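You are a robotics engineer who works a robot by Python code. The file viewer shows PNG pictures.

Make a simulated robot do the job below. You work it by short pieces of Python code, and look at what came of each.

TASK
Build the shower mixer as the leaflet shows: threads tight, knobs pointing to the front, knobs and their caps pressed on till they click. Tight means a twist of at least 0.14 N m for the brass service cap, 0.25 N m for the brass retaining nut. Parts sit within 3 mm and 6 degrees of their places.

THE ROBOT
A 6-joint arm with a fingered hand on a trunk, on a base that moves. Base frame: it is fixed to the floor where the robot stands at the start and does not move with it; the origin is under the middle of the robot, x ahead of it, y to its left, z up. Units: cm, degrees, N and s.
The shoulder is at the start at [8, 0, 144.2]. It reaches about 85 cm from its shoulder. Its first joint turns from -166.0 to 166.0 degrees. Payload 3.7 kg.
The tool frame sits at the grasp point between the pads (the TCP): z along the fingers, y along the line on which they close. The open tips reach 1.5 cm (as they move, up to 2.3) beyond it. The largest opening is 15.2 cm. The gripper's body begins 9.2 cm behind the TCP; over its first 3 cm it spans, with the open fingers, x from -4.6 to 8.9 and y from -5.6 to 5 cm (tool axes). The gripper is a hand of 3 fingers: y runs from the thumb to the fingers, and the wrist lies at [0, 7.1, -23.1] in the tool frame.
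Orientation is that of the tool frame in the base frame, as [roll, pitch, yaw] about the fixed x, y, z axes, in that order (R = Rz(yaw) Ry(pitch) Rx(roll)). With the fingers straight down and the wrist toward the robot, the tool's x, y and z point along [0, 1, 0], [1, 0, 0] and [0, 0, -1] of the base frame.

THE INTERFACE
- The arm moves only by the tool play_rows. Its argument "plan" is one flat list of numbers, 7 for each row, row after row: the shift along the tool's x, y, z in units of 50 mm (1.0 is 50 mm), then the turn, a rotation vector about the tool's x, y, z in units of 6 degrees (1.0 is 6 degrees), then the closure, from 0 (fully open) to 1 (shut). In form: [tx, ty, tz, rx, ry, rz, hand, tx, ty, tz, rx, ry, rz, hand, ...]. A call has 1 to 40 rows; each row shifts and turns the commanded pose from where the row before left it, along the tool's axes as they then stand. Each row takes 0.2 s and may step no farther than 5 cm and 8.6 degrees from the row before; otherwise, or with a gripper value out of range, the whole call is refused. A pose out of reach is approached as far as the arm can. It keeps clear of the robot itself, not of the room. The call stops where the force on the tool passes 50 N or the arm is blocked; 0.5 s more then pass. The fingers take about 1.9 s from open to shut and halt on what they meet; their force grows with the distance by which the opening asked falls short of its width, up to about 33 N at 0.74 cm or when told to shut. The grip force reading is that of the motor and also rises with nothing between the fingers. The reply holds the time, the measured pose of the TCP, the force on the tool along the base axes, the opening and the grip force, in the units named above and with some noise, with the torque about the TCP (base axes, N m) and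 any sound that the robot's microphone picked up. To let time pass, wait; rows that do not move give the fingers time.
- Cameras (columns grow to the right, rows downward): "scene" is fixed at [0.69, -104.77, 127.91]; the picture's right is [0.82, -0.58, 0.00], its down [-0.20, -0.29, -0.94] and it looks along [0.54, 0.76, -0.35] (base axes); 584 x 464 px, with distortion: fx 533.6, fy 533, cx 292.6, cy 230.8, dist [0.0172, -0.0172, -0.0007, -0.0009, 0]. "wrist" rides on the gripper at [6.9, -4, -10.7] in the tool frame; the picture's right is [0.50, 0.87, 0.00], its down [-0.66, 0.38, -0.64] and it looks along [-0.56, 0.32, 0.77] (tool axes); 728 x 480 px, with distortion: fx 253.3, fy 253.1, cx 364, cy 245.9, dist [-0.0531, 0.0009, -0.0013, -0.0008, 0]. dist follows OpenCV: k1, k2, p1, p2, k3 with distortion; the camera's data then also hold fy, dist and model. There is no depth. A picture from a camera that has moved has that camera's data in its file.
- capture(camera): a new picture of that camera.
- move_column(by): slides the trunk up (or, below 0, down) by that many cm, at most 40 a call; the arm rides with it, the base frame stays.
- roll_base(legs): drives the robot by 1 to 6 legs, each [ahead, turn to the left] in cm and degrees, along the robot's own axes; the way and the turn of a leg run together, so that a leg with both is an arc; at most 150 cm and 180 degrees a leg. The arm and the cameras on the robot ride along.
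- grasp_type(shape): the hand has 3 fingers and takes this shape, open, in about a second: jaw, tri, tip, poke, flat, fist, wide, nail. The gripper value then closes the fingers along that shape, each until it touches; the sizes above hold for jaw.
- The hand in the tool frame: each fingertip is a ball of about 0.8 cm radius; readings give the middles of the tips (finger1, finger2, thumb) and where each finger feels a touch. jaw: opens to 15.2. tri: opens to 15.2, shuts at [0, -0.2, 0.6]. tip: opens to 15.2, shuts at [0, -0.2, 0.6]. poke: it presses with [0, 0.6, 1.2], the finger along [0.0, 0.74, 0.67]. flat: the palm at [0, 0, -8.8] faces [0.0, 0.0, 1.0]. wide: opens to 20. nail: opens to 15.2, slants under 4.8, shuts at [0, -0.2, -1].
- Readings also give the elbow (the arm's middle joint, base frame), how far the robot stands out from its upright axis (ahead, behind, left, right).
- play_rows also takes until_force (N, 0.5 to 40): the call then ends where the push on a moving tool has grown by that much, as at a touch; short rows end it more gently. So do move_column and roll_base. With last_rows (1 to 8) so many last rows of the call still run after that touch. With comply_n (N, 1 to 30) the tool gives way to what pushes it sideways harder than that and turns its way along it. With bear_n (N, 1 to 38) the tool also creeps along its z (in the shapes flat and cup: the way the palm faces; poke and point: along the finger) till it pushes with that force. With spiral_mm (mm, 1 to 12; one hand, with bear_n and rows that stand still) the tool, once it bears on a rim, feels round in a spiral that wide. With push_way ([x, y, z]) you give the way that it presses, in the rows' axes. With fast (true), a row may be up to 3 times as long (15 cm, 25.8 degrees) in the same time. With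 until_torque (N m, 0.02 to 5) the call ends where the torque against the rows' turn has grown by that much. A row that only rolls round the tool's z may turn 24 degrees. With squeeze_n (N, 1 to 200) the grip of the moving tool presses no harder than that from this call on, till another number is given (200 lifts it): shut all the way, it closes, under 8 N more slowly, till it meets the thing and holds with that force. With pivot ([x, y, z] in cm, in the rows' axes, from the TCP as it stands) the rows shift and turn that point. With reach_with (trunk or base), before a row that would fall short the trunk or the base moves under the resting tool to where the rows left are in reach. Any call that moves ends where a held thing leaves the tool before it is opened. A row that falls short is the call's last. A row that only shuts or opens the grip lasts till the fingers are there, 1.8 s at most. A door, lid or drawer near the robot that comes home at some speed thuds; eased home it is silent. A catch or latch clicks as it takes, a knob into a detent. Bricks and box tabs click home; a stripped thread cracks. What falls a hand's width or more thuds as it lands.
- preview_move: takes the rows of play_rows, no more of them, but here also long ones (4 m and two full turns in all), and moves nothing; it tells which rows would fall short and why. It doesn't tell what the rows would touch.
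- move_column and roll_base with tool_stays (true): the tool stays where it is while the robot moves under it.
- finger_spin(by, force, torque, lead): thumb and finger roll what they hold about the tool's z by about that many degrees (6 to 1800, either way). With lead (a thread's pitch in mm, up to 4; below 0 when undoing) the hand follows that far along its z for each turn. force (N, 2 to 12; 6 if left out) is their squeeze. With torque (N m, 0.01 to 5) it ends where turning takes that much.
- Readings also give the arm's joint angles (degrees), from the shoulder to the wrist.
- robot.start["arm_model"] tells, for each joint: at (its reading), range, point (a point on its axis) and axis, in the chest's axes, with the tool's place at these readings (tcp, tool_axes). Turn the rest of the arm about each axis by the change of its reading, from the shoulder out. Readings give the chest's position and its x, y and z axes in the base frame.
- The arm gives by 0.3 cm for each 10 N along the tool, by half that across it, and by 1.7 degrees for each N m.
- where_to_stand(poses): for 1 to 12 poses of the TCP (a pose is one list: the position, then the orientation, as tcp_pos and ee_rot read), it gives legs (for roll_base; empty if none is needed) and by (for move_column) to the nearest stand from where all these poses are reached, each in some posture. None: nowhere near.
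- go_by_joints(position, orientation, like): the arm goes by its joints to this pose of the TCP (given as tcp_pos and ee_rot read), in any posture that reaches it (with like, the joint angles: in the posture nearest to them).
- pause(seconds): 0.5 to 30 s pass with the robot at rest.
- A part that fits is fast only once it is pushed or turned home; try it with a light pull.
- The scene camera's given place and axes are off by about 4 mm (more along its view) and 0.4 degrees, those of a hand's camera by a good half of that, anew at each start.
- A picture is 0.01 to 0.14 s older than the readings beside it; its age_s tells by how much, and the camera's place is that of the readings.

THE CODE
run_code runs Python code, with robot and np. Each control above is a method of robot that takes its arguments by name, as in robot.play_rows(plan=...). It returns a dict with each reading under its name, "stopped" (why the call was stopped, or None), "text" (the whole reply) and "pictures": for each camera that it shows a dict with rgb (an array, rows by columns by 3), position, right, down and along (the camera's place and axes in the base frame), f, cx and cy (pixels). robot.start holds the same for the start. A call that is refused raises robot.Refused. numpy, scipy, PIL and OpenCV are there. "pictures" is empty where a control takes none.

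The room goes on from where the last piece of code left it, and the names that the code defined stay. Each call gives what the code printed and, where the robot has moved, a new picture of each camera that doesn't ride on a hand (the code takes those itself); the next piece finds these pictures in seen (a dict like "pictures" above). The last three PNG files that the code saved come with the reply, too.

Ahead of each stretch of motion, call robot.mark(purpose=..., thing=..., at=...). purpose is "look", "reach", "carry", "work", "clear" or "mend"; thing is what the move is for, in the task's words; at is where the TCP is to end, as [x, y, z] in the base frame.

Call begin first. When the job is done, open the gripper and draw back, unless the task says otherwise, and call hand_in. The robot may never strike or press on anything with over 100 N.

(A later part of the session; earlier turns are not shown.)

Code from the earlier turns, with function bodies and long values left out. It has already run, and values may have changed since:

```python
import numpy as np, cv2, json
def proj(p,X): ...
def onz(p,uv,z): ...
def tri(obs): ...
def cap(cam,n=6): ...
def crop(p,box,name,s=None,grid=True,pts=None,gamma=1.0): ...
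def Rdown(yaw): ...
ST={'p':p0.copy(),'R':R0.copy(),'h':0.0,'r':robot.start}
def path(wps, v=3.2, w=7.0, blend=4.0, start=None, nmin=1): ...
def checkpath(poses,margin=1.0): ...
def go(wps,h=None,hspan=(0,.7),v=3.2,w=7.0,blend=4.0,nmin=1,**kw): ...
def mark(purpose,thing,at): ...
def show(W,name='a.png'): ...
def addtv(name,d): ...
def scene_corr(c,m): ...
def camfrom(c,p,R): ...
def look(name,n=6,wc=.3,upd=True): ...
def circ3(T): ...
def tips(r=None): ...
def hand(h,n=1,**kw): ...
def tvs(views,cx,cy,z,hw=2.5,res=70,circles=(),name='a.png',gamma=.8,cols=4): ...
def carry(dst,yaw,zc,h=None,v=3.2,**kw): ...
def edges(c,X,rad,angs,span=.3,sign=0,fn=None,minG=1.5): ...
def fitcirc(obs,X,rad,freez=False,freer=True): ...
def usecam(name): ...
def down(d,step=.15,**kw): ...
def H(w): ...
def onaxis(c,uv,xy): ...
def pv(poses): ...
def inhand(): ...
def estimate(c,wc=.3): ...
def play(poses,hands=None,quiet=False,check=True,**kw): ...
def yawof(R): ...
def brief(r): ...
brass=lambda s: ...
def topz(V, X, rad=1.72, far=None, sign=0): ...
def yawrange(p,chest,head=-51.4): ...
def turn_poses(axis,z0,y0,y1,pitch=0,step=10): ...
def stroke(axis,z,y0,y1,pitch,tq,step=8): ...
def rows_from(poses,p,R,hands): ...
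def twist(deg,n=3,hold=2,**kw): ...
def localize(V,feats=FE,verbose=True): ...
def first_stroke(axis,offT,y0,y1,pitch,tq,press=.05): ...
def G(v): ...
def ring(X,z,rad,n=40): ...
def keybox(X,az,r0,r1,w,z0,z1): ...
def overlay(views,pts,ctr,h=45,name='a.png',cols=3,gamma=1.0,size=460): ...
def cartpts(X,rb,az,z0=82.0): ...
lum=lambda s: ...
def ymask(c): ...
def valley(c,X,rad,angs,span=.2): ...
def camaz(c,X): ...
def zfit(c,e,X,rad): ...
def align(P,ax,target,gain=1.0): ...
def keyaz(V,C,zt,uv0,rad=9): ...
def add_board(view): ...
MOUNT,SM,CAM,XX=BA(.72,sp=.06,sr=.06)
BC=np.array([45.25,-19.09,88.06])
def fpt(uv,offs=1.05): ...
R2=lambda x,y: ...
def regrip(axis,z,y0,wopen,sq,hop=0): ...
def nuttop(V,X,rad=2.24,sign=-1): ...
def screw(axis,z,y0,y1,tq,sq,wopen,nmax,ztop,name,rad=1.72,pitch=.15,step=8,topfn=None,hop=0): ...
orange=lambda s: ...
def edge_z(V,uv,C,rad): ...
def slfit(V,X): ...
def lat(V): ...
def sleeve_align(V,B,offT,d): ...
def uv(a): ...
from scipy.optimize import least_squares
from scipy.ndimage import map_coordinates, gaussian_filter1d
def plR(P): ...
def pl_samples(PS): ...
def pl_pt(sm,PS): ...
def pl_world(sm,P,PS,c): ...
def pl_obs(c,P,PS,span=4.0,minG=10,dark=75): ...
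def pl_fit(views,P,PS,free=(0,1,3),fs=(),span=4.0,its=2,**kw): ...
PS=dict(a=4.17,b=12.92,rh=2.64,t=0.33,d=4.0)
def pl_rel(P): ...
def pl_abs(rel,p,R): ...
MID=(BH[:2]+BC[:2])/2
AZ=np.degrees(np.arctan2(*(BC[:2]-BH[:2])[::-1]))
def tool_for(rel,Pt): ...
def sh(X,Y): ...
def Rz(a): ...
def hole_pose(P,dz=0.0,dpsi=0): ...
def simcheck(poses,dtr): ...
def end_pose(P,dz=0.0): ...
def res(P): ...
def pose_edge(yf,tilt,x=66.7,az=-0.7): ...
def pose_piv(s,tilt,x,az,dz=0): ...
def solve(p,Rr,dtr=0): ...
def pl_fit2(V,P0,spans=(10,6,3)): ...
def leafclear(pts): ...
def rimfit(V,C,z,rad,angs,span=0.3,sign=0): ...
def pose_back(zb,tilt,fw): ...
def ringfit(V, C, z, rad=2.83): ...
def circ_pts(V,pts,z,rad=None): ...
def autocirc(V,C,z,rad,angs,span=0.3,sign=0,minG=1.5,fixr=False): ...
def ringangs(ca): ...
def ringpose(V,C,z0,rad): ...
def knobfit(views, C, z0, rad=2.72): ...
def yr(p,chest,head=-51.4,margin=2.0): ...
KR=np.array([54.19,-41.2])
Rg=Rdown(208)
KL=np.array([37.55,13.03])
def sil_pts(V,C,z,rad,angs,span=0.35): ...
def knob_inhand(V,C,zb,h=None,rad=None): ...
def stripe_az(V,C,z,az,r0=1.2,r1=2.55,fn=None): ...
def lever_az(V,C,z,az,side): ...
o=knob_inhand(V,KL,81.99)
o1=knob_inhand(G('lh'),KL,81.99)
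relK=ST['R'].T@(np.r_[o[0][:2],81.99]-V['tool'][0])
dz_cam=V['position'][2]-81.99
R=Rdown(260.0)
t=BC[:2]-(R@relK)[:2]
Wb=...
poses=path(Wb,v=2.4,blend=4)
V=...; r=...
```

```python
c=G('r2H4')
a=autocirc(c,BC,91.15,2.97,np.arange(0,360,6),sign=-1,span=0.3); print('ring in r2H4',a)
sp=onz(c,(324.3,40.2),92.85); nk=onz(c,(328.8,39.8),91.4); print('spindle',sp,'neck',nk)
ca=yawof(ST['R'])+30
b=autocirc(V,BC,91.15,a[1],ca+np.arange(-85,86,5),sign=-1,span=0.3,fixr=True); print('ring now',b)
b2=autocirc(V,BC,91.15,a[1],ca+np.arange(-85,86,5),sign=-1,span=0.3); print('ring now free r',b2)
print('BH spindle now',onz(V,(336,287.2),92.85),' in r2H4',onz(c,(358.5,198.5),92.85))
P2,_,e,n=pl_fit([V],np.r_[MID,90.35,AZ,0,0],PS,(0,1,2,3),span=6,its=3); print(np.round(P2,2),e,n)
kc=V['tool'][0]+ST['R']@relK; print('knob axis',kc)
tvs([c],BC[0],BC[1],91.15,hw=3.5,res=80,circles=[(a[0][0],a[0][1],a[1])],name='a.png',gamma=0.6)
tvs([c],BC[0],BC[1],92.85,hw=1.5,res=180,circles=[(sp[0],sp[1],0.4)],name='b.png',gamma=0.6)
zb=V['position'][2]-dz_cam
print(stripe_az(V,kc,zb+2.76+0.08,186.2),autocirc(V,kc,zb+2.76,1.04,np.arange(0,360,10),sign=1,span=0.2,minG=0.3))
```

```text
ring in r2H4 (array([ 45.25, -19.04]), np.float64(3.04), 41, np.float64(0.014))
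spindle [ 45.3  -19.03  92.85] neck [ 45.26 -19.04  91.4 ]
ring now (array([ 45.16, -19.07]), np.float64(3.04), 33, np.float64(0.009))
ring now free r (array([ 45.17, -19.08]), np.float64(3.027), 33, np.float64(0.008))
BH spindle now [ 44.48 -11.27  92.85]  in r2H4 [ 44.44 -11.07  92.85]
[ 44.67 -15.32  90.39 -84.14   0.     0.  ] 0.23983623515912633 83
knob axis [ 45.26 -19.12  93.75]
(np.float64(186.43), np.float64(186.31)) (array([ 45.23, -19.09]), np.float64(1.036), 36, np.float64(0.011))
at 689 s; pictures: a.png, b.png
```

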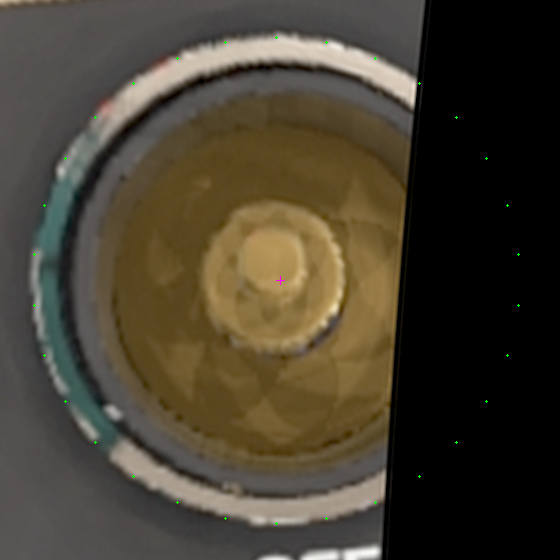

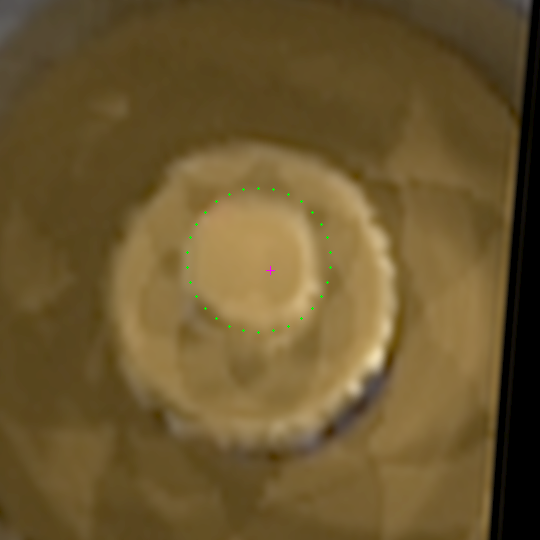

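```python
p0=ST['p'].copy(); R0=ST['R'].copy()
r=go([([p0[0]-0.03,p0[1]+0.04,93.0],R0)],v=0.3,until_force=4)
print(r['text'][-400:])
V=look('lC2'); print('knob bottom',V['position'][2]-dz_cam)
crop(V,(270,90,450,300),'a.png',gamma=0.5)
S=scene_corr(cap('scene',12),SM)
crop(S,(180,190,280,270),'b.png',gamma=0.6)
```

```text
time: 690.9 | tcp_pos: [45.34, -19.04, 94.65] | ee_rot: [180.0, 0.1, -100.2] | force: [-0.2, 0.3, -0.9] | torque: [-0.02, -0.01, 0.02] | grip_width: 5.18 | grasp_force: 19.7 | touch: [[2.55, 1.36, 0.56], [-2.27, 1.31, 0.49], [-0.01, -2.85, 0.57]] | joint angles: [-56.9, -14.0, 0.0, 126.4, -10.3, -73.8, -165.1] | joints allow a turn about the tool's z of: [70.0, 0.0] | stopped in row 7: the force on the tool changed by as much as was asked; the commanded pose now lies on the row's line, as far along as the tool got
  ST [ 45.24 -19.01  94.6 ] yaw 259.9
]
trunk travel left (down, up): [-81.0, 3.0]
robot x, y, heading: [12.81, -13.45, -51.4]
stands out: [35.1, 26.8, 30.4, 30.4]
chest position: [12.79, -13.42, 144.9]
chest axes: [[0.6215, -0.7834, 0.0002], [0.7834, 0.6215, 0.0], [-0.0001, 0.0002, 1.0]]
stopped in row 7: the force on the tool changed by as much as was asked; the commanded pose now lies on the row's line, as far along as the tool got
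look lC2 cam-cmd [-0.1  -0.01 -0.02] tcp-cmd [ 0.1  -0.03  0.05] rot [ 0.05 -0.02 -0.1 ]
knob bottom 92.57412495963055
at 691 s; pictures: scene, a.png, b.png
```

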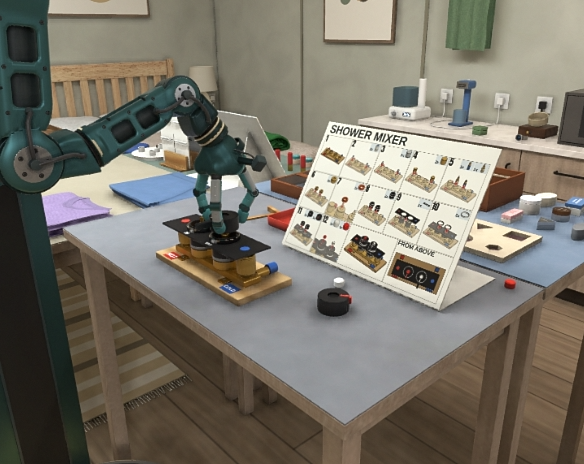

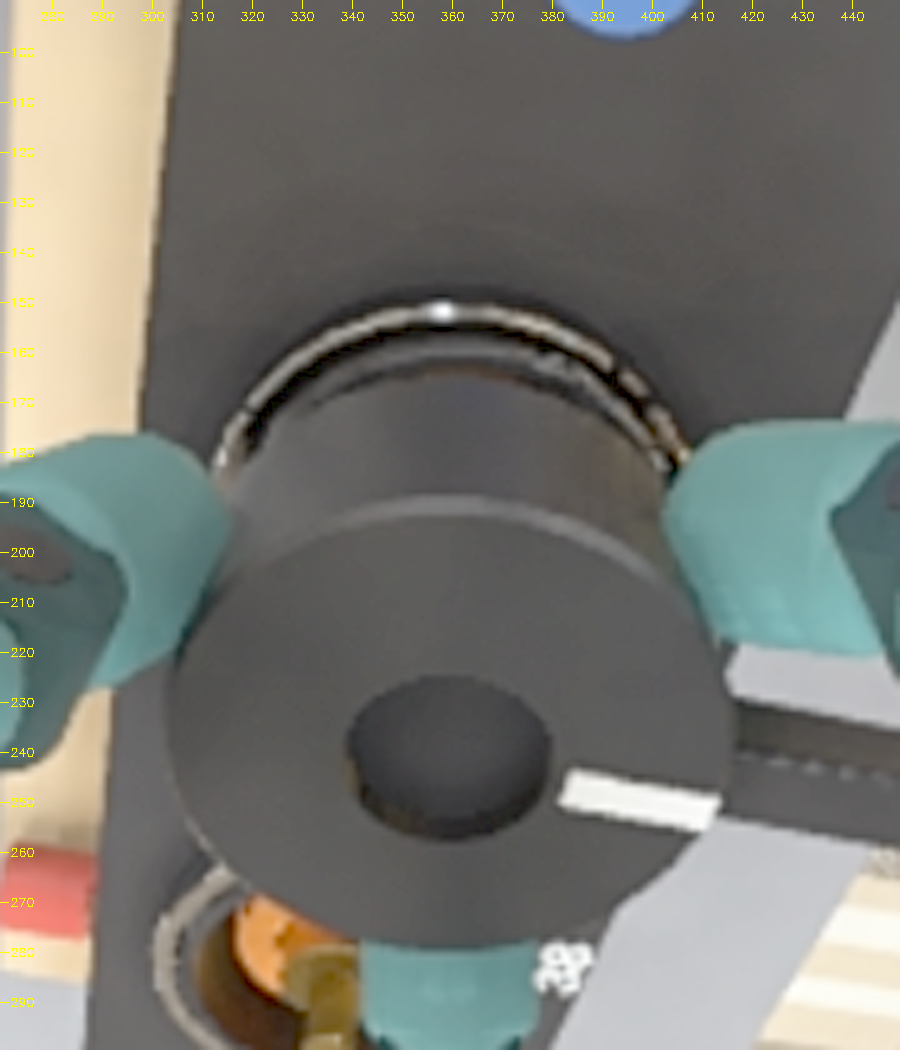

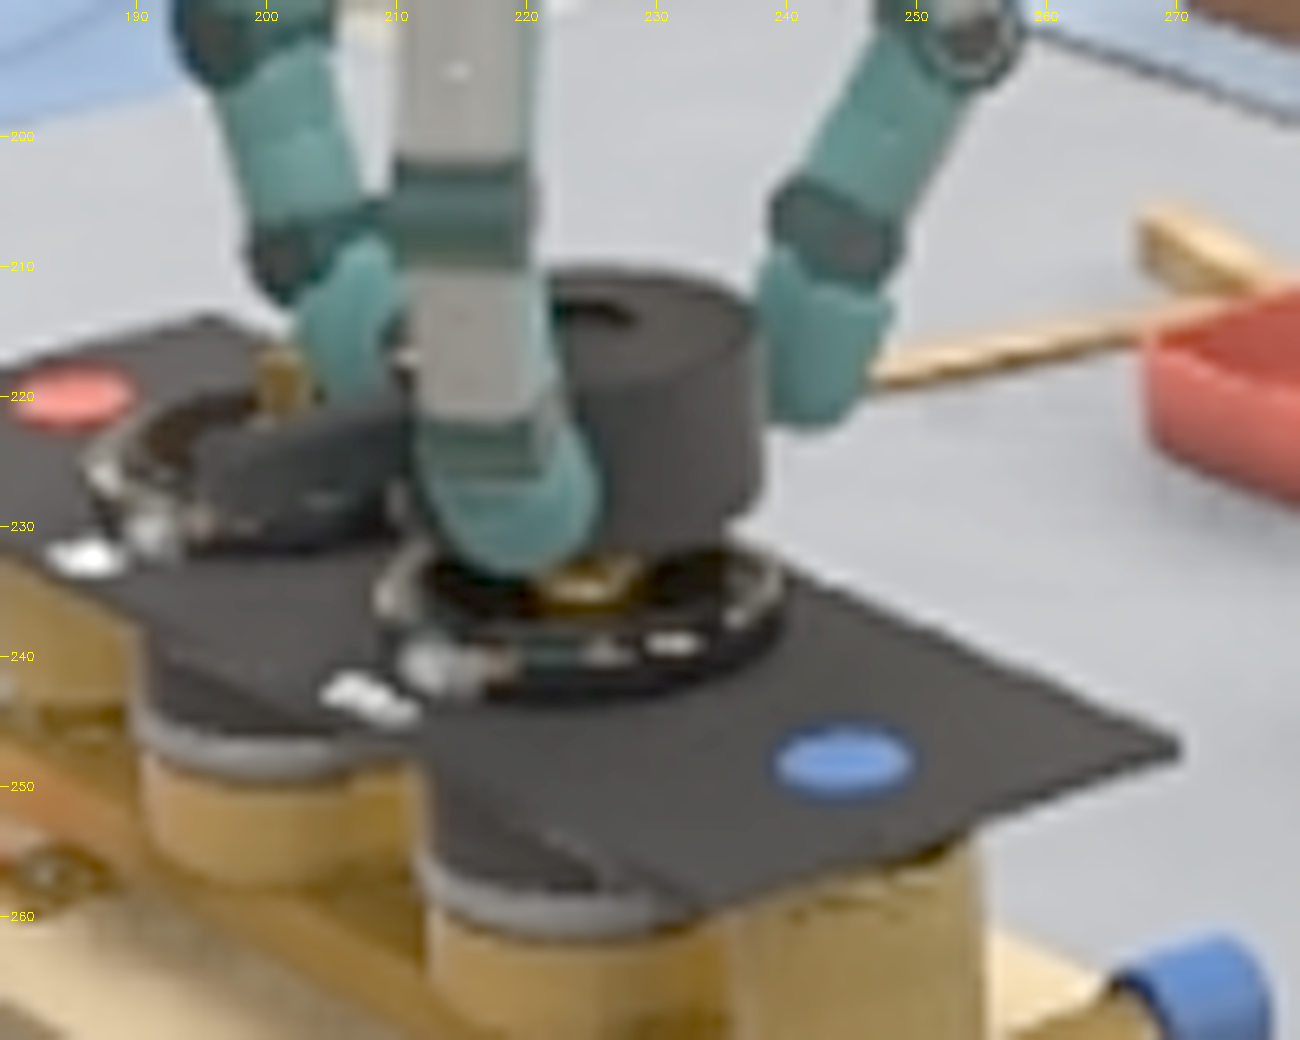

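```python
def align_knob(V,C,ringoff,rr=3.03):
    ca=yawof(ST['R'])+30
    b=autocirc(V,C,91.15,rr,ca+np.arange(-70,71,4),sign=-1,span=0.3,fixr=True)
    zb=V['position'][2]-dz_cam; kc=V['tool'][0]+ST['R']@relK
    k=autocirc(V,kc,zb+2.76,1.04,np.arange(0,360,10),sign=1,span=0.2,minG=0.3)
    print('ring',b,'recess',k,'pred axis',kc)
    return b[0]+ringoff-(k[0]+kc[:2])/2
print(align_knob(V,BC,np.array([0.04,0.02])))
for n,uvp in (('r1C',(357.5,222.7)),('pr1',(354,132.5)),('r2H4',(324.3,40.2)),('r1C3',(360,260.5)),('r1C2',(361.3,245))):
    pass
print(tri([(G('r1C'),(357.5,222.7)),(G('r2H4'),(324.3,40.2)),(G('r1C3'),(360,260.5)),(G('r1C2'),(361.3,245)),(G('pr1'),(354,132.5))]))
```

```text
ring (array([ 45.16, -19.06]), 3.03, 34, np.float64(0.007)) recess (array([ 45.2 , -19.07]), np.float64(1.045), 36, np.float64(0.012)) pred axis [ 45.22 -19.11  92.58]
[-0.    0.06]
(array([ 45.26, -18.98,  92.74]), [array([0.4, 0.5]), array([1.3, 1.1]), array([-0.1, -0.4]), array([-0.9,  0.4]), array([-0.8, -0.9])])
at 691 s; pictures: none, as the robot has not moved
```

```python
p0=ST['p'].copy(); R0=ST['R'].copy()
mark('work','lever knob',[p0[0],p0[1],93.4])
r=go([([p0[0],p0[1]+0.06,p0[2]],R0),([p0[0],p0[1]+0.06,93.0],R0)],v=0.25,blend=0.05,until_force=12)
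print({k:v for k,v in r.items() if 'sound' in k or 'hear' in k or 'micro' in k})
V=look('lC3',upd=False); print('knob bottom',V['position'][2]-dz_cam)
print(align_knob(V,BC,np.array([0.04,0.02])))
S=scene_corr(cap('scene',12),SM)
crop(S,(180,190,280,270),'b.png',gamma=0.6)
```

```text
time: 693.2 | tcp_pos: [45.36, -18.86, 93.37] | ee_rot: [-179.7, 0.0, -100.2] | force: [-1.9, 0.2, 8.1] | torque: [0.01, 0.0, 0.01] | grip_width: 5.22 | grasp_force: 20.4 | touch: [[2.54, 1.43, 0.31], [-2.3, 1.29, 0.41], [-0.06, -2.79, 0.44]] | joint angles: [-57.0, -14.5, 0.0, 123.9, -10.6, -70.7, -164.4] | joints allow a turn about the tool's z of: [80.0, 0.0] | heard: snap
  ST [ 45.21 -18.97  93.  ] yaw 259.8
{'heard': 'snap'}
look lC3 cam-cmd [-0.03  0.01  0.37] tcp-cmd [0.15 0.11 0.37] rot [-0.06 -0.24 -0.05]
knob bottom 91.2461313684187
ring (array([ 45.17, -19.05]), 3.03, 28, np.float64(0.006)) recess (array([ 45.14, -18.82]), np.float64(1.061), 34, np.float64(0.01)) pred axis [ 45.23 -19.03  91.23]
[ 0.03 -0.1 ]
at 693 s; pictures: scene, b.png
```

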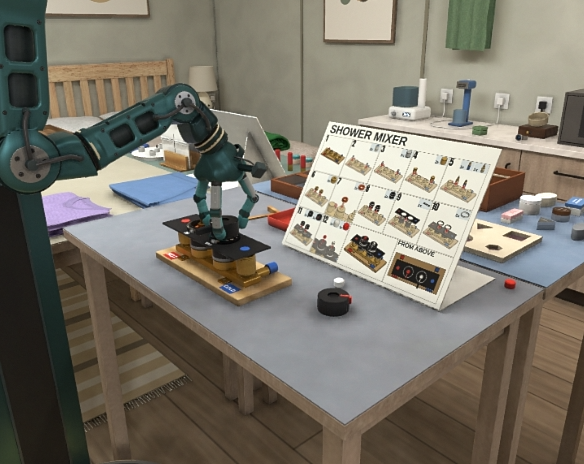

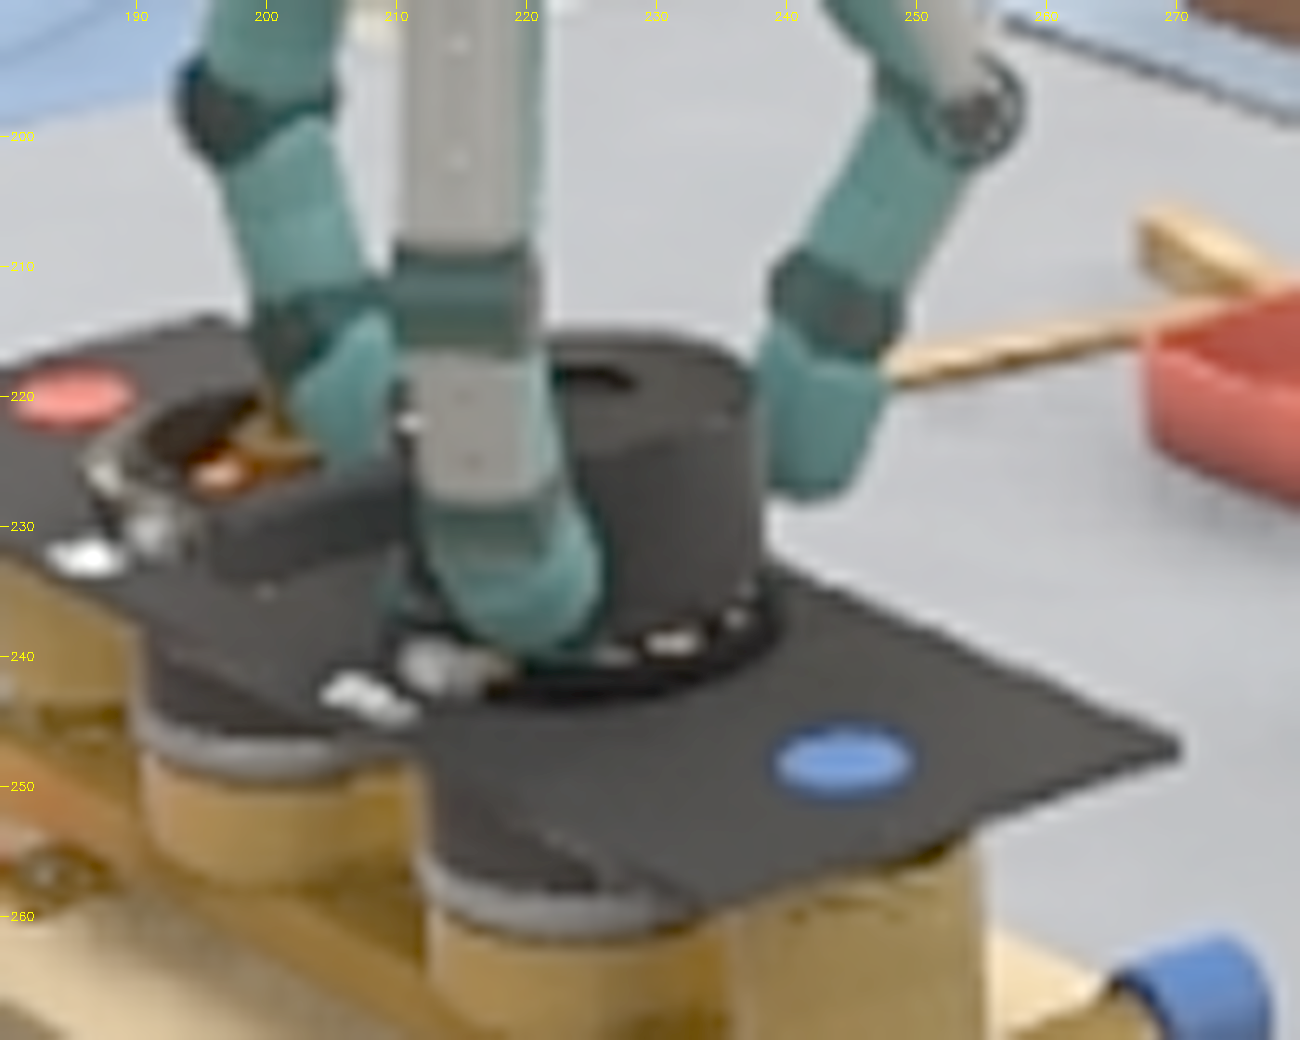

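```python
p0=ST['p'].copy(); R0=ST['R'].copy()
poses=path([(p0+[0,0,0.85],R0)],v=0.25); poses+=[poses[-1]]*3
r=play(poses,until_force=13)
V=look('lC4',upd=False); print('cam-based knob bottom',V['position'][2]-dz_cam)
k=[autocirc(V,BC,z,1.04,np.arange(0,360,10),sign=1,span=0.25,minG=0.3) for z in (94.0,94.1,94.2,94.3)]; print(k)
print(stripe_az(V,k[1][0],94.18,186.2))
S=scene_corr(cap('scene',12),SM)
crop(S,(180,190,280,270),'b.png',gamma=0.6)
```

```text
time: 695.3 | tcp_pos: [45.18, -18.92, 93.54] | ee_rot: [179.6, 0.1, -100.2] | force: [-1.7, 1.9, -8.3] | mean force: [-1.58, 1.87, -7.61] | torque: [0.02, 0.03, 0.0] | grip_width: 5.19 | grasp_force: 20.0 | touch: [[2.56, 1.4, 0.52], [-2.27, 1.28, 0.47], [0.0, -2.77, 0.47]] | joint angles: [-57.0, -14.3, 0.0, 124.4, -10.4, -71.7, -164.6] | joints allow a turn about the tool's z of: [70.0, 0.0]
  ST [ 45.21 -18.97  93.85] yaw 259.8
look lC4 cam-cmd [-0.    0.05 -0.23] tcp-cmd [-0.03  0.05 -0.31] rot [-0.    0.17 -0.01]
cam-based knob bottom 91.63504525510024
[(array([ 45.06, -18.68]), np.float64(1.068), 24, np.float64(0.014)), (array([ 45.07, -18.89]), np.float64(1.1), 22, np.float64(0.044)), (array([ 45.1 , -18.79]), np.float64(1.062), 34, np.float64(0.009)), (array([ 45.12, -18.87]), np.float64(1.052), 34, np.float64(0.009))]
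(np.float64(186.29), np.float64(181.69))
at 695 s; pictures: scene, b.png
```

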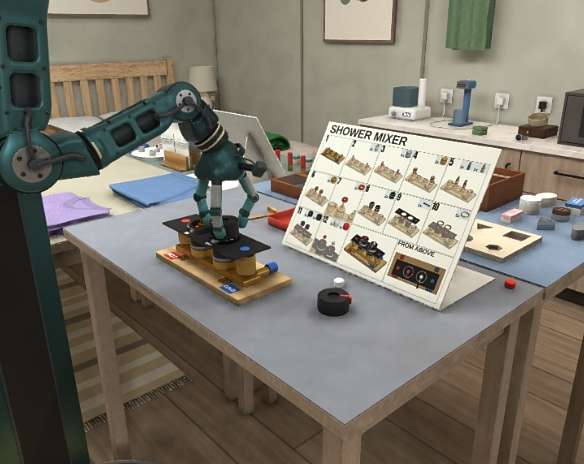

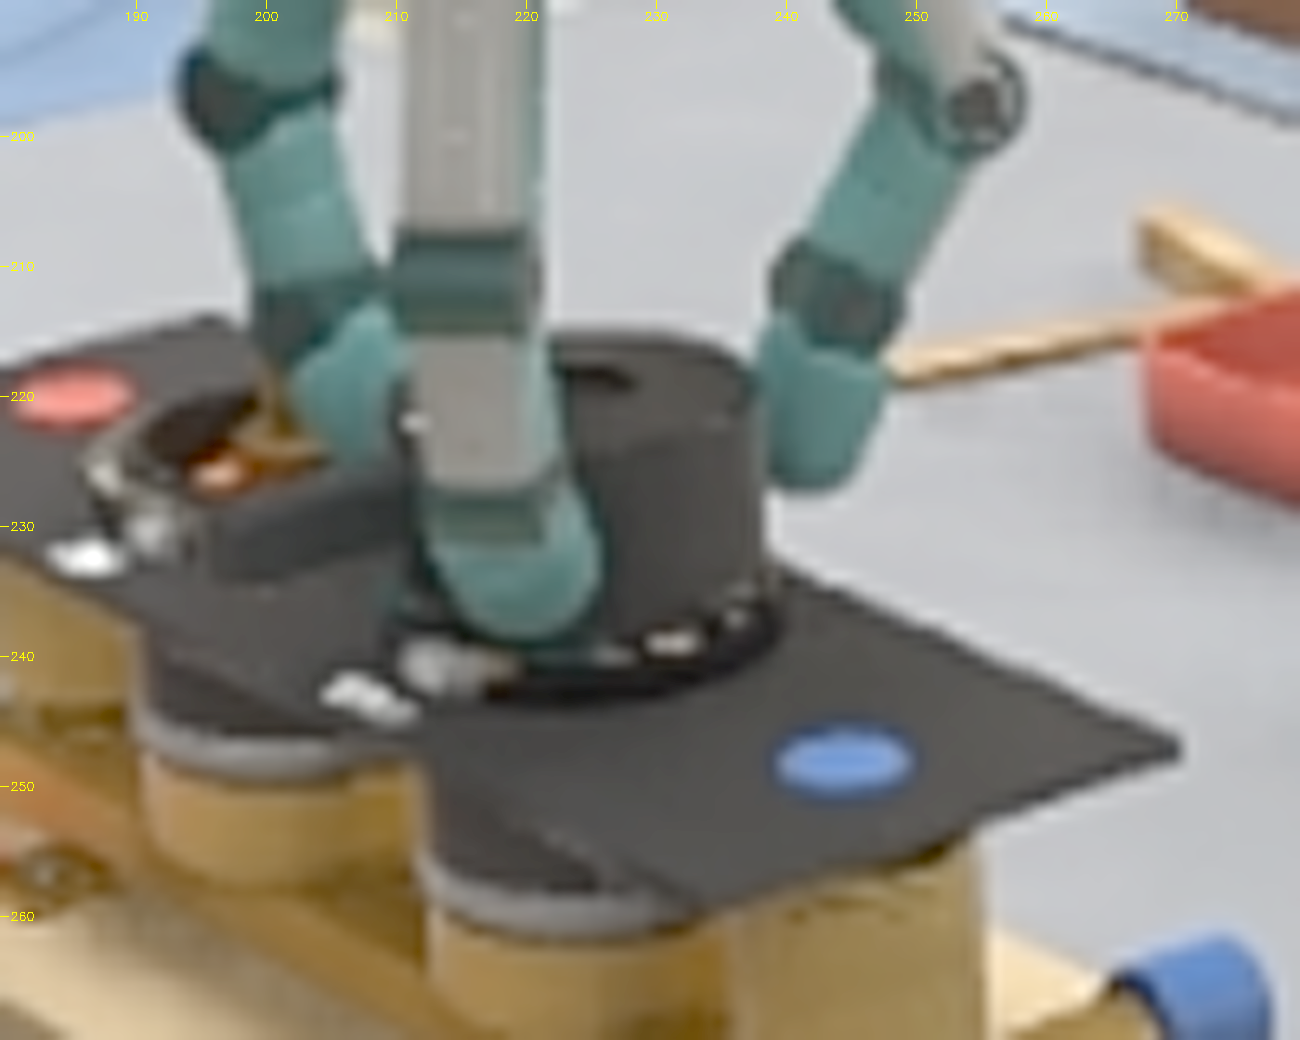

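```python
ch=ST['r']['chest position']
for p in [(46.5,-23,96.5),(49,-30,95),(52,-37,91),(54.2,-41.2,87.5),(54.2,-41.2,84.3),(53,-38,90),(51.5,-31,95),(50,-22,97),(44.4,-11.1,96)]: print(p,yr(p,ch))
print(solve([54.2,-41.2,84],Rdown(135)))
c=G('bh'); print(stripe_az(c,KR+[0,0.05],84.75,313.3,fn=lambda im: im[...,0]-im[...,1]))
```

```text
(46.5, -23, 96.5) (183, 254)
(49, -30, 95) (164, 243)
(52, -37, 91) (136, 235)
(54.2, -41.2, 87.5) (90, 232)
(54.2, -41.2, 84.3) (103, 232)
(53, -38, 90) (128, 234)
(51.5, -31, 95) (160, 242)
(50, -22, 97) (184, 257)
(44.4, -11.1, 96) (207, 279)
(array([-30.,  30.,  44., -36., -92., -62.]), 0.0, [[36.6, -27.2, 117.4], [43.3, -29.8, 111.8], [59.2, -36.2, 107.1]])
(np.float64(313.05), np.float64(312.53))
at 695 s; pictures: none, as the robot has not moved
```

```python
p0=ST['p'].copy(); R0=ST['R'].copy()
mark('clear','lever knob',[p0[0],p0[1],96.8])
r=play([(p0+[0,0,-0.3],R0)]*3,[H(7.2)]*3)
Rg=Rdown(135)
W=[([p0[0],p0[1],96.9],Rdown(258)),([48.8,-29.5,95.5],Rdown(205)),([52.3,-37.5,91.5],Rdown(160)),([KR[0],KR[1],87.0],Rg)]
poses=path(W,v=2.4,w=7.5,blend=2.0); print(len(poses),checkpath(poses),[(np.round(p,1).tolist(),round(yawof(Rr))) for p,Rr in poses[:5]])
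mark('reach','knob with the red mark',[KR[0],KR[1],84.0])
if r['grip_width']>6.6 and pv(poses):
    r=play(poses,[H(7.2)]*len(poses))
    V=look('kh'); show(V)
    o=knob_inhand(V,KR,81.99); print(o, stripe_az(V,o[0][:2],o[0][3]+0.08,313,fn=lambda im: im[...,0]-im[...,1]))
    S=scene_corr(cap('scene',12),SM)
    crop(S,(160,195,280,270),'b.png',gamma=0.6)
```

```text
time: 696.4 | tcp_pos: [45.23, -18.94, 93.56] | ee_rot: [180.0, 0.0, -100.2] | force: [0.3, 0.8, 0.4] | mean force: [-0.51, -0.07, -0.15] | torque: [0.01, -0.01, 0.03] | grip_width: 7.16 | grasp_force: 0.0 | joint angles: [-57.1, -14.4, 0.0, 124.4, -10.6, -71.4, -164.4] | joints allow a turn about the tool's z of: [70.0, 0.0]
  ST [ 45.21 -18.97  93.55] yaw 259.8
20 (np.float64(7.7), (0, array([ -57.,  -14.,  126.,  -11.,  -73., -164.]))) [([45.2, -19.0, 94.3], 259), ([45.2, -19.0, 96.1], 258), ([45.6, -20.3, 96.7], 252), ([46.1, -21.7, 96.5], 244), ([46.6, -23.1, 96.3], 237)]
preview: every row is in reach
time: 700.9 | tcp_pos: [54.24, -41.31, 87.34] | ee_rot: [-179.9, 0.1, 135.5] | force: [-0.1, -0.2, 0.4] | torque: [0.01, 0.03, 0.01] | grip_width: 7.23 | grasp_force: 0.2 | joint angles: [-30.0, 27.8, 0.0, 56.4, -37.1, -99.9, -68.3] | joints allow a turn about the tool's z of: [250.0, -90.0]
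  ST [ 54.19 -41.2   87.  ] yaw 135.0
look kh cam-cmd [0.17 0.02 0.16] tcp-cmd [ 0.05 -0.11  0.34] rot [-0.18 -0.04  0.34]
(array([ 54.18, -41.17,   2.78,  84.61]), 41, 31, np.float64(0.01)) (np.float64(313.72), np.float64(313.71))
at 701 s; pictures: scene, a.png, b.png
```

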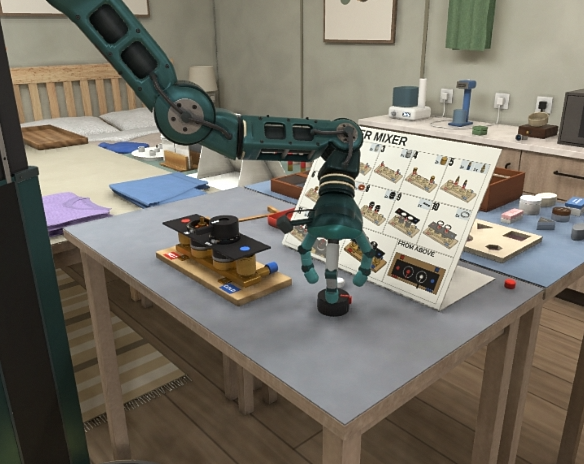

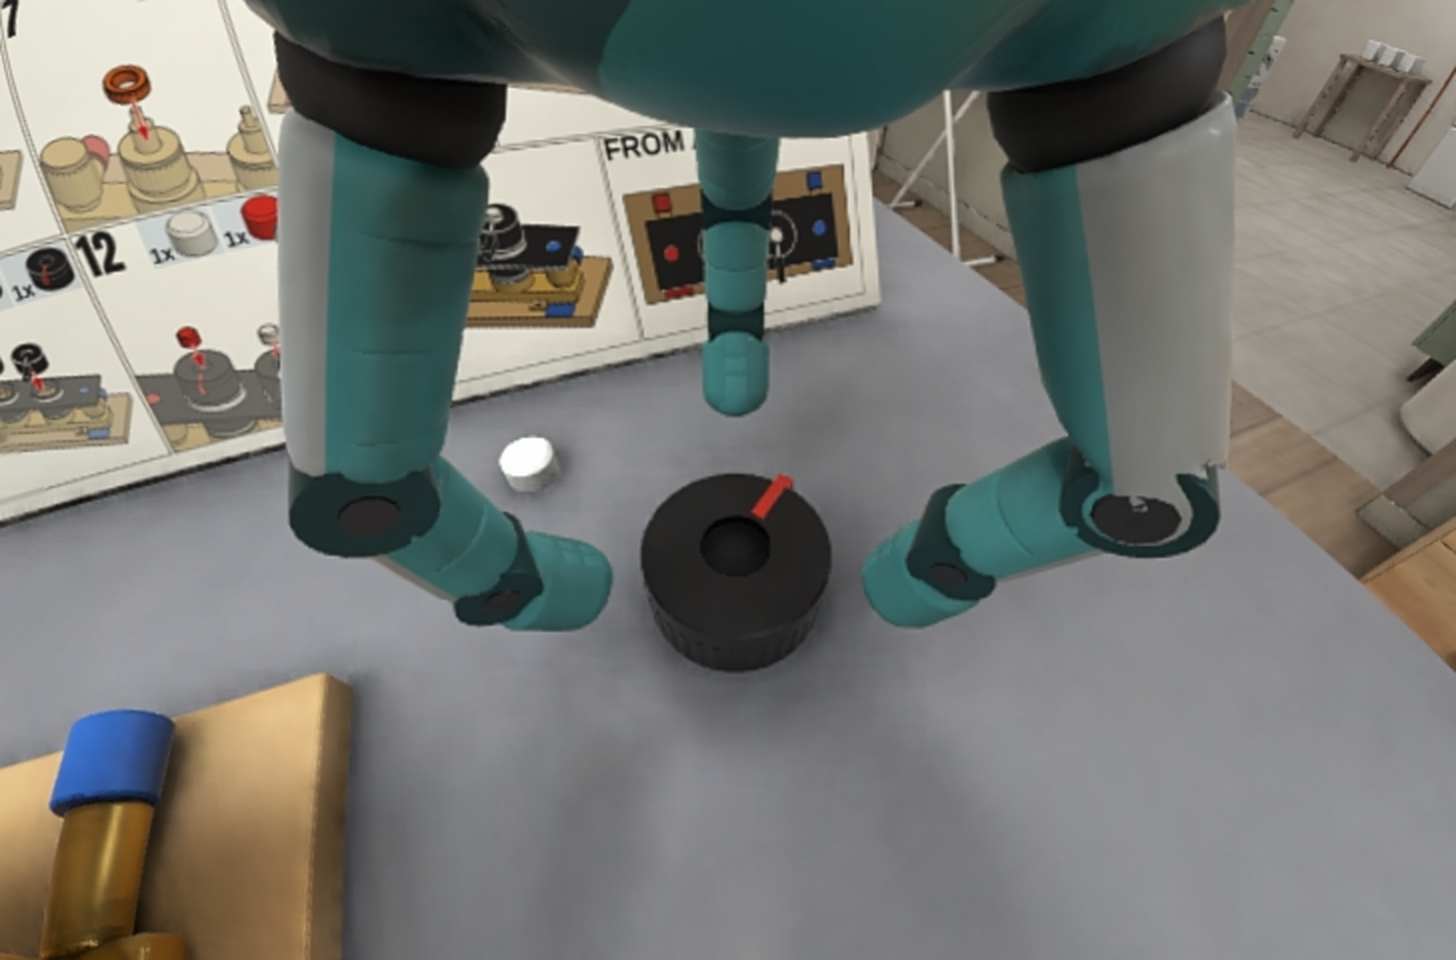

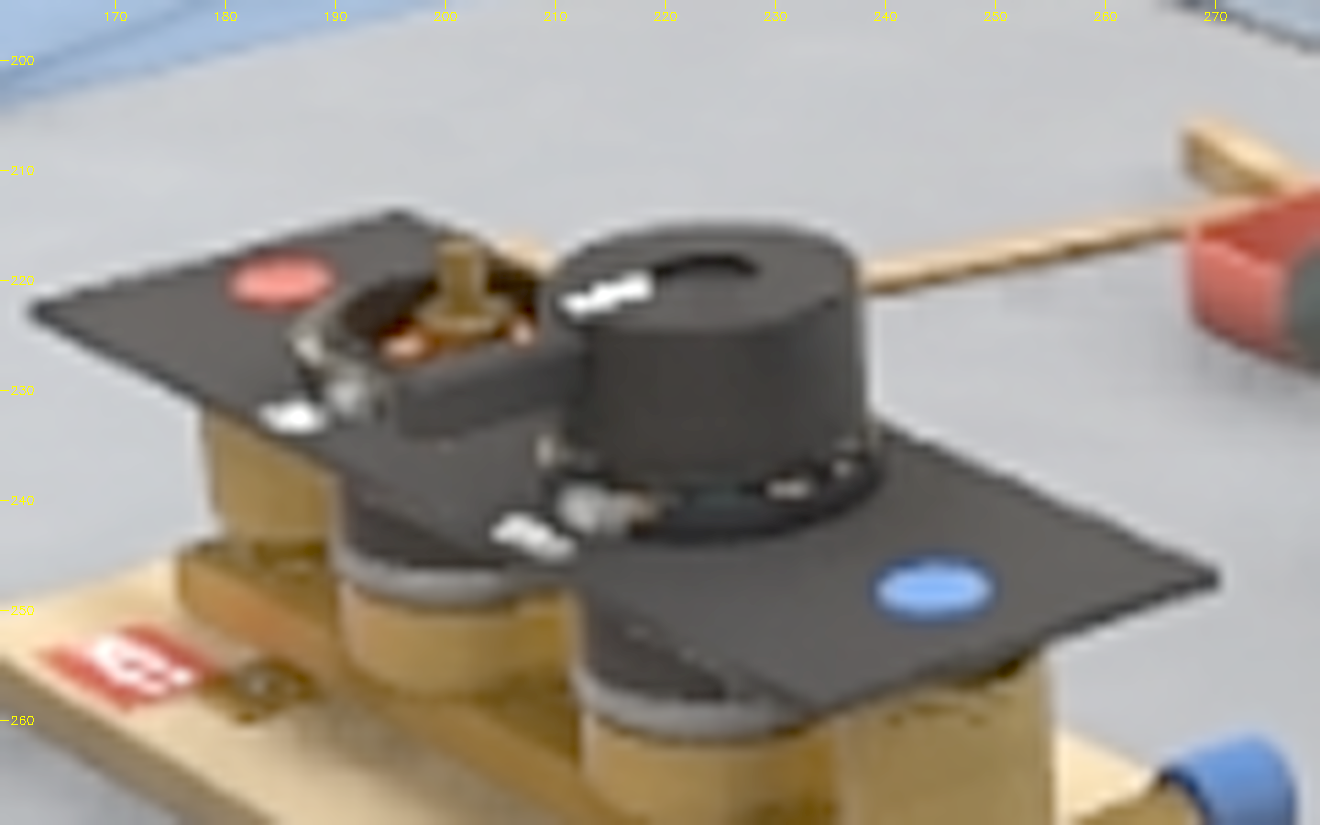

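```python
KR=np.array([54.18,-41.17]); KR2=np.array([52.6,-40.3])
t=KR-(Rg@relK)[:2]
r=go([([t[0],t[1],84.0],Rg)],h=H(6.9),v=0.9)
r=play([(ST['p'].copy(),ST['R'].copy())]*3,[H(4.2)]*3,squeeze_n=12)
print(r.get('touch'))
mark('work','knob with the red mark',[KR2[0],KR2[1],84.0])
W=[([t[0],t[1],84.35],Rdown(141)),([KR2[0],KR2[1],84.35],Rdown(205)),([KR2[0],KR2[1],84.0],Rdown(210.6))]
poses=path(W,v=0.6,w=7.5,blend=0.2); print(len(poses),checkpath(poses))
tc=r.get('touch')
if tc and all(isinstance(x,list) for x in tc) and pv(poses):
    r=play(poses)
    V=look('kc'); show(V)
    o=knob_inhand(V,KR2,81.99); print(o, stripe_az(V,o[0][:2],o[0][3]+0.08,29,fn=lambda im: im[...,0]-im[...,1]),V['tool'][0])
```

```text
time: 702.4 | tcp_pos: [54.28, -41.21, 84.08] | ee_rot: [-179.8, 0.1, 134.9] | force: [0.3, -0.1, 0.0] | torque: [-0.03, -0.02, -0.02] | grip_width: 6.84 | grasp_force: 0.1 | joint angles: [-29.9, 30.8, 0.0, 43.7, -36.4, -92.5, -62.2] | joints allow a turn about the tool's z of: [20.0, -100.0]
  ST [ 54.26 -41.22  84.  ] yaw 135.0
time: 703.5 | tcp_pos: [54.29, -41.22, 84.06] | ee_rot: [-179.9, 0.1, 134.9] | force: [-0.4, 0.0, 0.5] | mean force: [-0.05, -0.07, 0.31] | torque: [-0.02, 0.03, 0.02] | grip_width: 5.31 | grasp_force: 11.8 | touch: [[2.4, 1.51, 0.41], [-2.37, 1.32, 0.59], [0.11, -2.76, 0.59]] | joint angles: [-29.9, 30.8, 0.0, 43.7, -36.4, -92.4, -62.2] | joints allow a turn about the tool's z of: [20.0, -100.0]
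  ST [ 54.26 -41.22  84.  ] yaw 135.0
[[2.4, 1.51, 0.41], [-2.37, 1.32, 0.59], [0.11, -2.76, 0.59]]
12 (np.float64(23.2), (0, array([-30.,  30.,  46., -37., -92., -65.])))
preview: every row is in reach
time: 706.4 | tcp_pos: [52.6, -40.35, 84.1] | ee_rot: [-180.0, -0.4, -149.6] | force: [-0.9, 0.0, -0.7] | torque: [0.01, 0.01, -0.01] | grip_width: 5.3 | grasp_force: 11.8 | touch: [[2.41, 1.51, 0.47], [-2.42, 1.33, 0.61], [0.09, -2.75, 0.49]] | joint angles: [-26.8, 8.7, 0.0, 78.9, -26.6, -56.2, -136.6] | joints allow a turn about the tool's z of: [150.0, -20.0]
  ST [ 52.6 -40.3  84. ] yaw 210.6
look kc cam-cmd [-0.01  0.02 -0.11] tcp-cmd [ 0.   -0.05  0.1 ] rot [-0.14  0.2  -0.13]
(array([ 52.57, -40.28,   2.77,  84.71]), 40, 31, np.float64(0.006)) (np.float64(27.77), np.float64(26.74)) [ 52.59 -40.3   83.96]
at 706 s; pictures: scene, a.png
```

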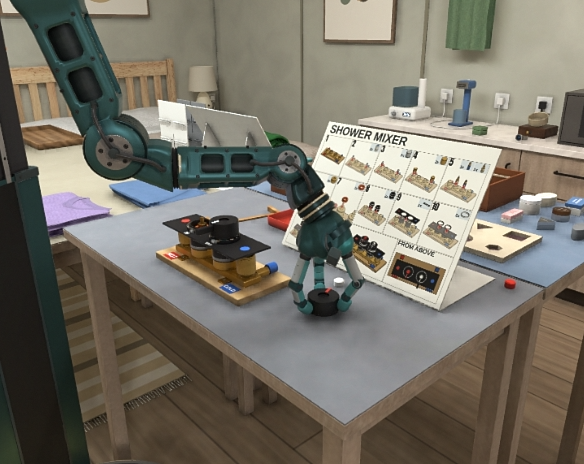

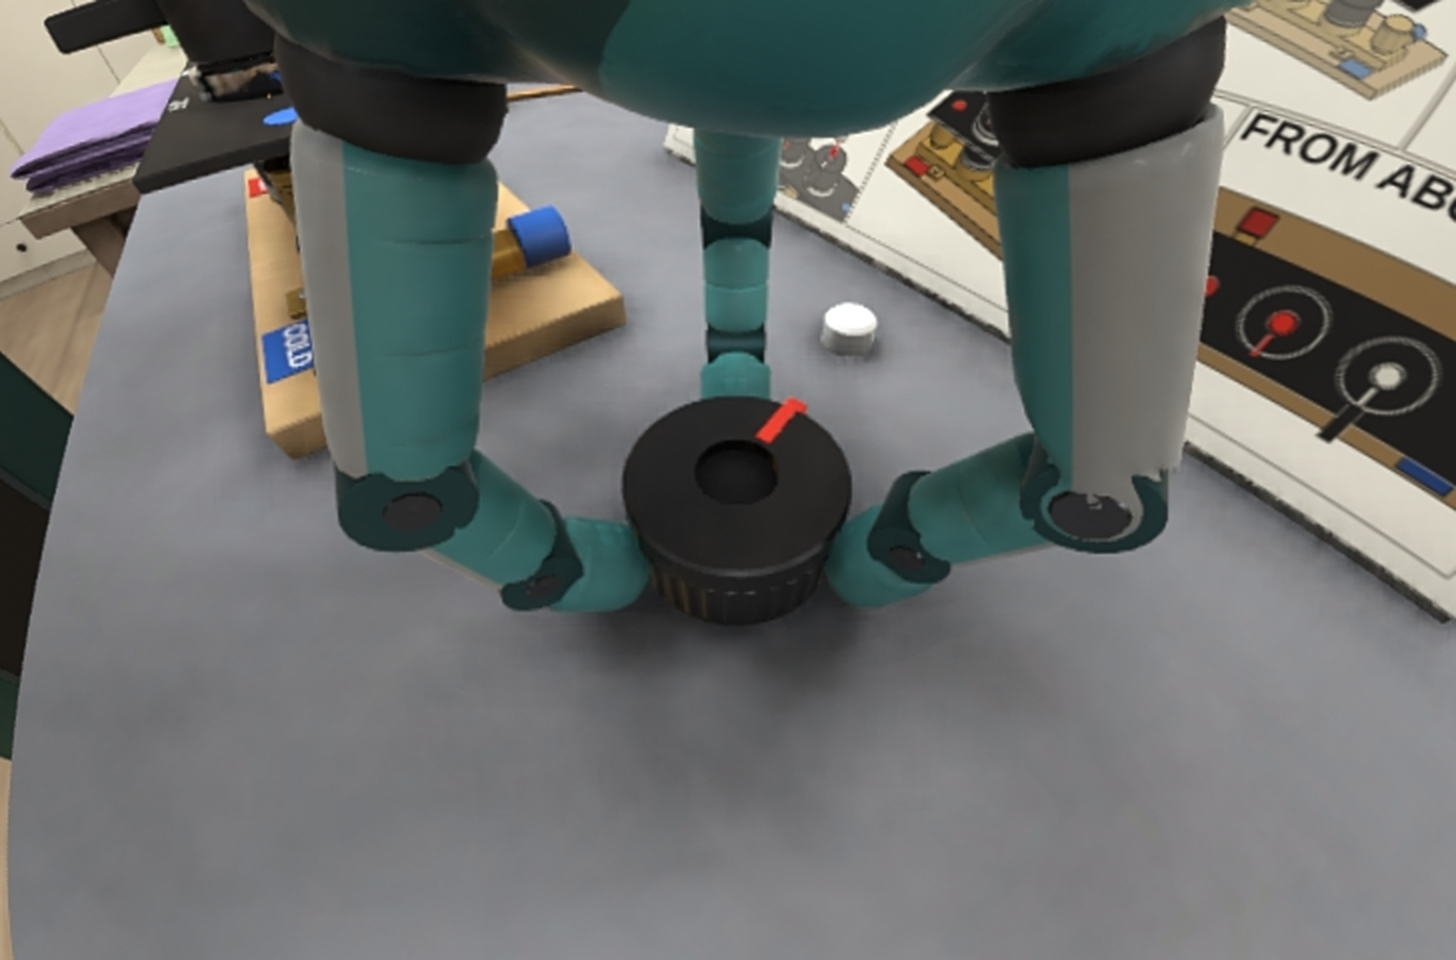

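```python
p0=ST['p'].copy(); R0=ST['R'].copy(); KR2=o[0][:2]
Rg=Rdown(102); t=KR2-(Rg@relK)[:2]*0.6
poses=path([([t[0],t[1],84.0],Rg)],v=0.6,w=8); print(len(poses),checkpath(poses))
mark('reach','knob with the red mark',[t[0],t[1],84.0])
if pv(poses):
    r=play([(p0,R0)]*2+poses,[H(7.8)]*(2+len(poses)))
    V=look('kg2')
    o=knob_inhand(V,KR2,81.99); print(o,V['tool'][0])
    if np.linalg.norm(o[0][:2]-V['tool'][0][:2])<0.4:
        r=play([(ST['p'].copy(),ST['R'].copy())]*4,[H(4.2)]*4,squeeze_n=20); print(r['fingertips'])
    V=look('kc2'); show(V)
    o=knob_inhand(V,KR2,81.99); azm=stripe_az(V,o[0][:2],o[0][3]+0.08,28,fn=lambda im: im[...,0]-im[...,1]); print(o,azm,V['tool'][0])
```

```text
16 (np.float64(11.7), (15, array([ -27.,   35.,   36.,  -23., -103.,  -35.])))
preview: every row is in reach
time: 711.4 | tcp_pos: [52.57, -40.34, 84.11] | ee_rot: [179.8, 0.0, 101.9] | force: [0.2, 0.6, -1.1] | torque: [0.0, 0.03, -0.01] | grip_width: 7.76 | grasp_force: 0.1 | joint angles: [-26.8, 34.8, 0.0, 36.3, -23.2, -103.8, -35.6] | joints allow a turn about the tool's z of: [30.0, -130.0]
  ST [ 52.59 -40.33  84.  ] yaw 102.0
look kg2 cam-cmd [-0.07  0.06 -0.02] tcp-cmd [-0.02 -0.01  0.11] rot [ 0.   -0.11 -0.07]
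(array([ 52.55, -40.4 ,   2.8 ,  84.59]), 39, 31, np.float64(0.007)) [ 52.55 -40.3   84.01]
time: 713.0 | tcp_pos: [52.62, -40.34, 84.1] | ee_rot: [179.8, -0.1, 102.0] | force: [-0.9, -0.5, 0.5] | mean force: [0.03, -0.11, -0.1] | torque: [-0.02, 0.0, 0.01] | grip_width: 5.3 | grasp_force: 19.8 | touch: [[2.4, 1.5, 0.51], [-2.43, 1.38, 0.46], [0.02, -2.75, 0.49]] | joint angles: [-26.8, 34.9, 0.0, 36.3, -23.2, -103.8, -35.7] | joints allow a turn about the tool's z of: [30.0, -130.0]
  ST [ 52.55 -40.3   84.01] yaw 101.9
[[2.79, 1.56, 0.57], [-2.79, 1.6, 0.42], [0.02, -3.37, 0.52]]
look kc2 cam-cmd [ 0.18  0.04 -0.05] tcp-cmd [ 0.07 -0.04  0.09] rot [ 0.09 -0.01  0.1 ]
(array([ 52.68, -40.36,   2.79,  84.65]), 41, 31, np.float64(0.008)) (np.float64(26.53), np.float64(25.49)) [ 52.66 -40.29  84.  ]
at 713 s; pictures: scene, a.png
```

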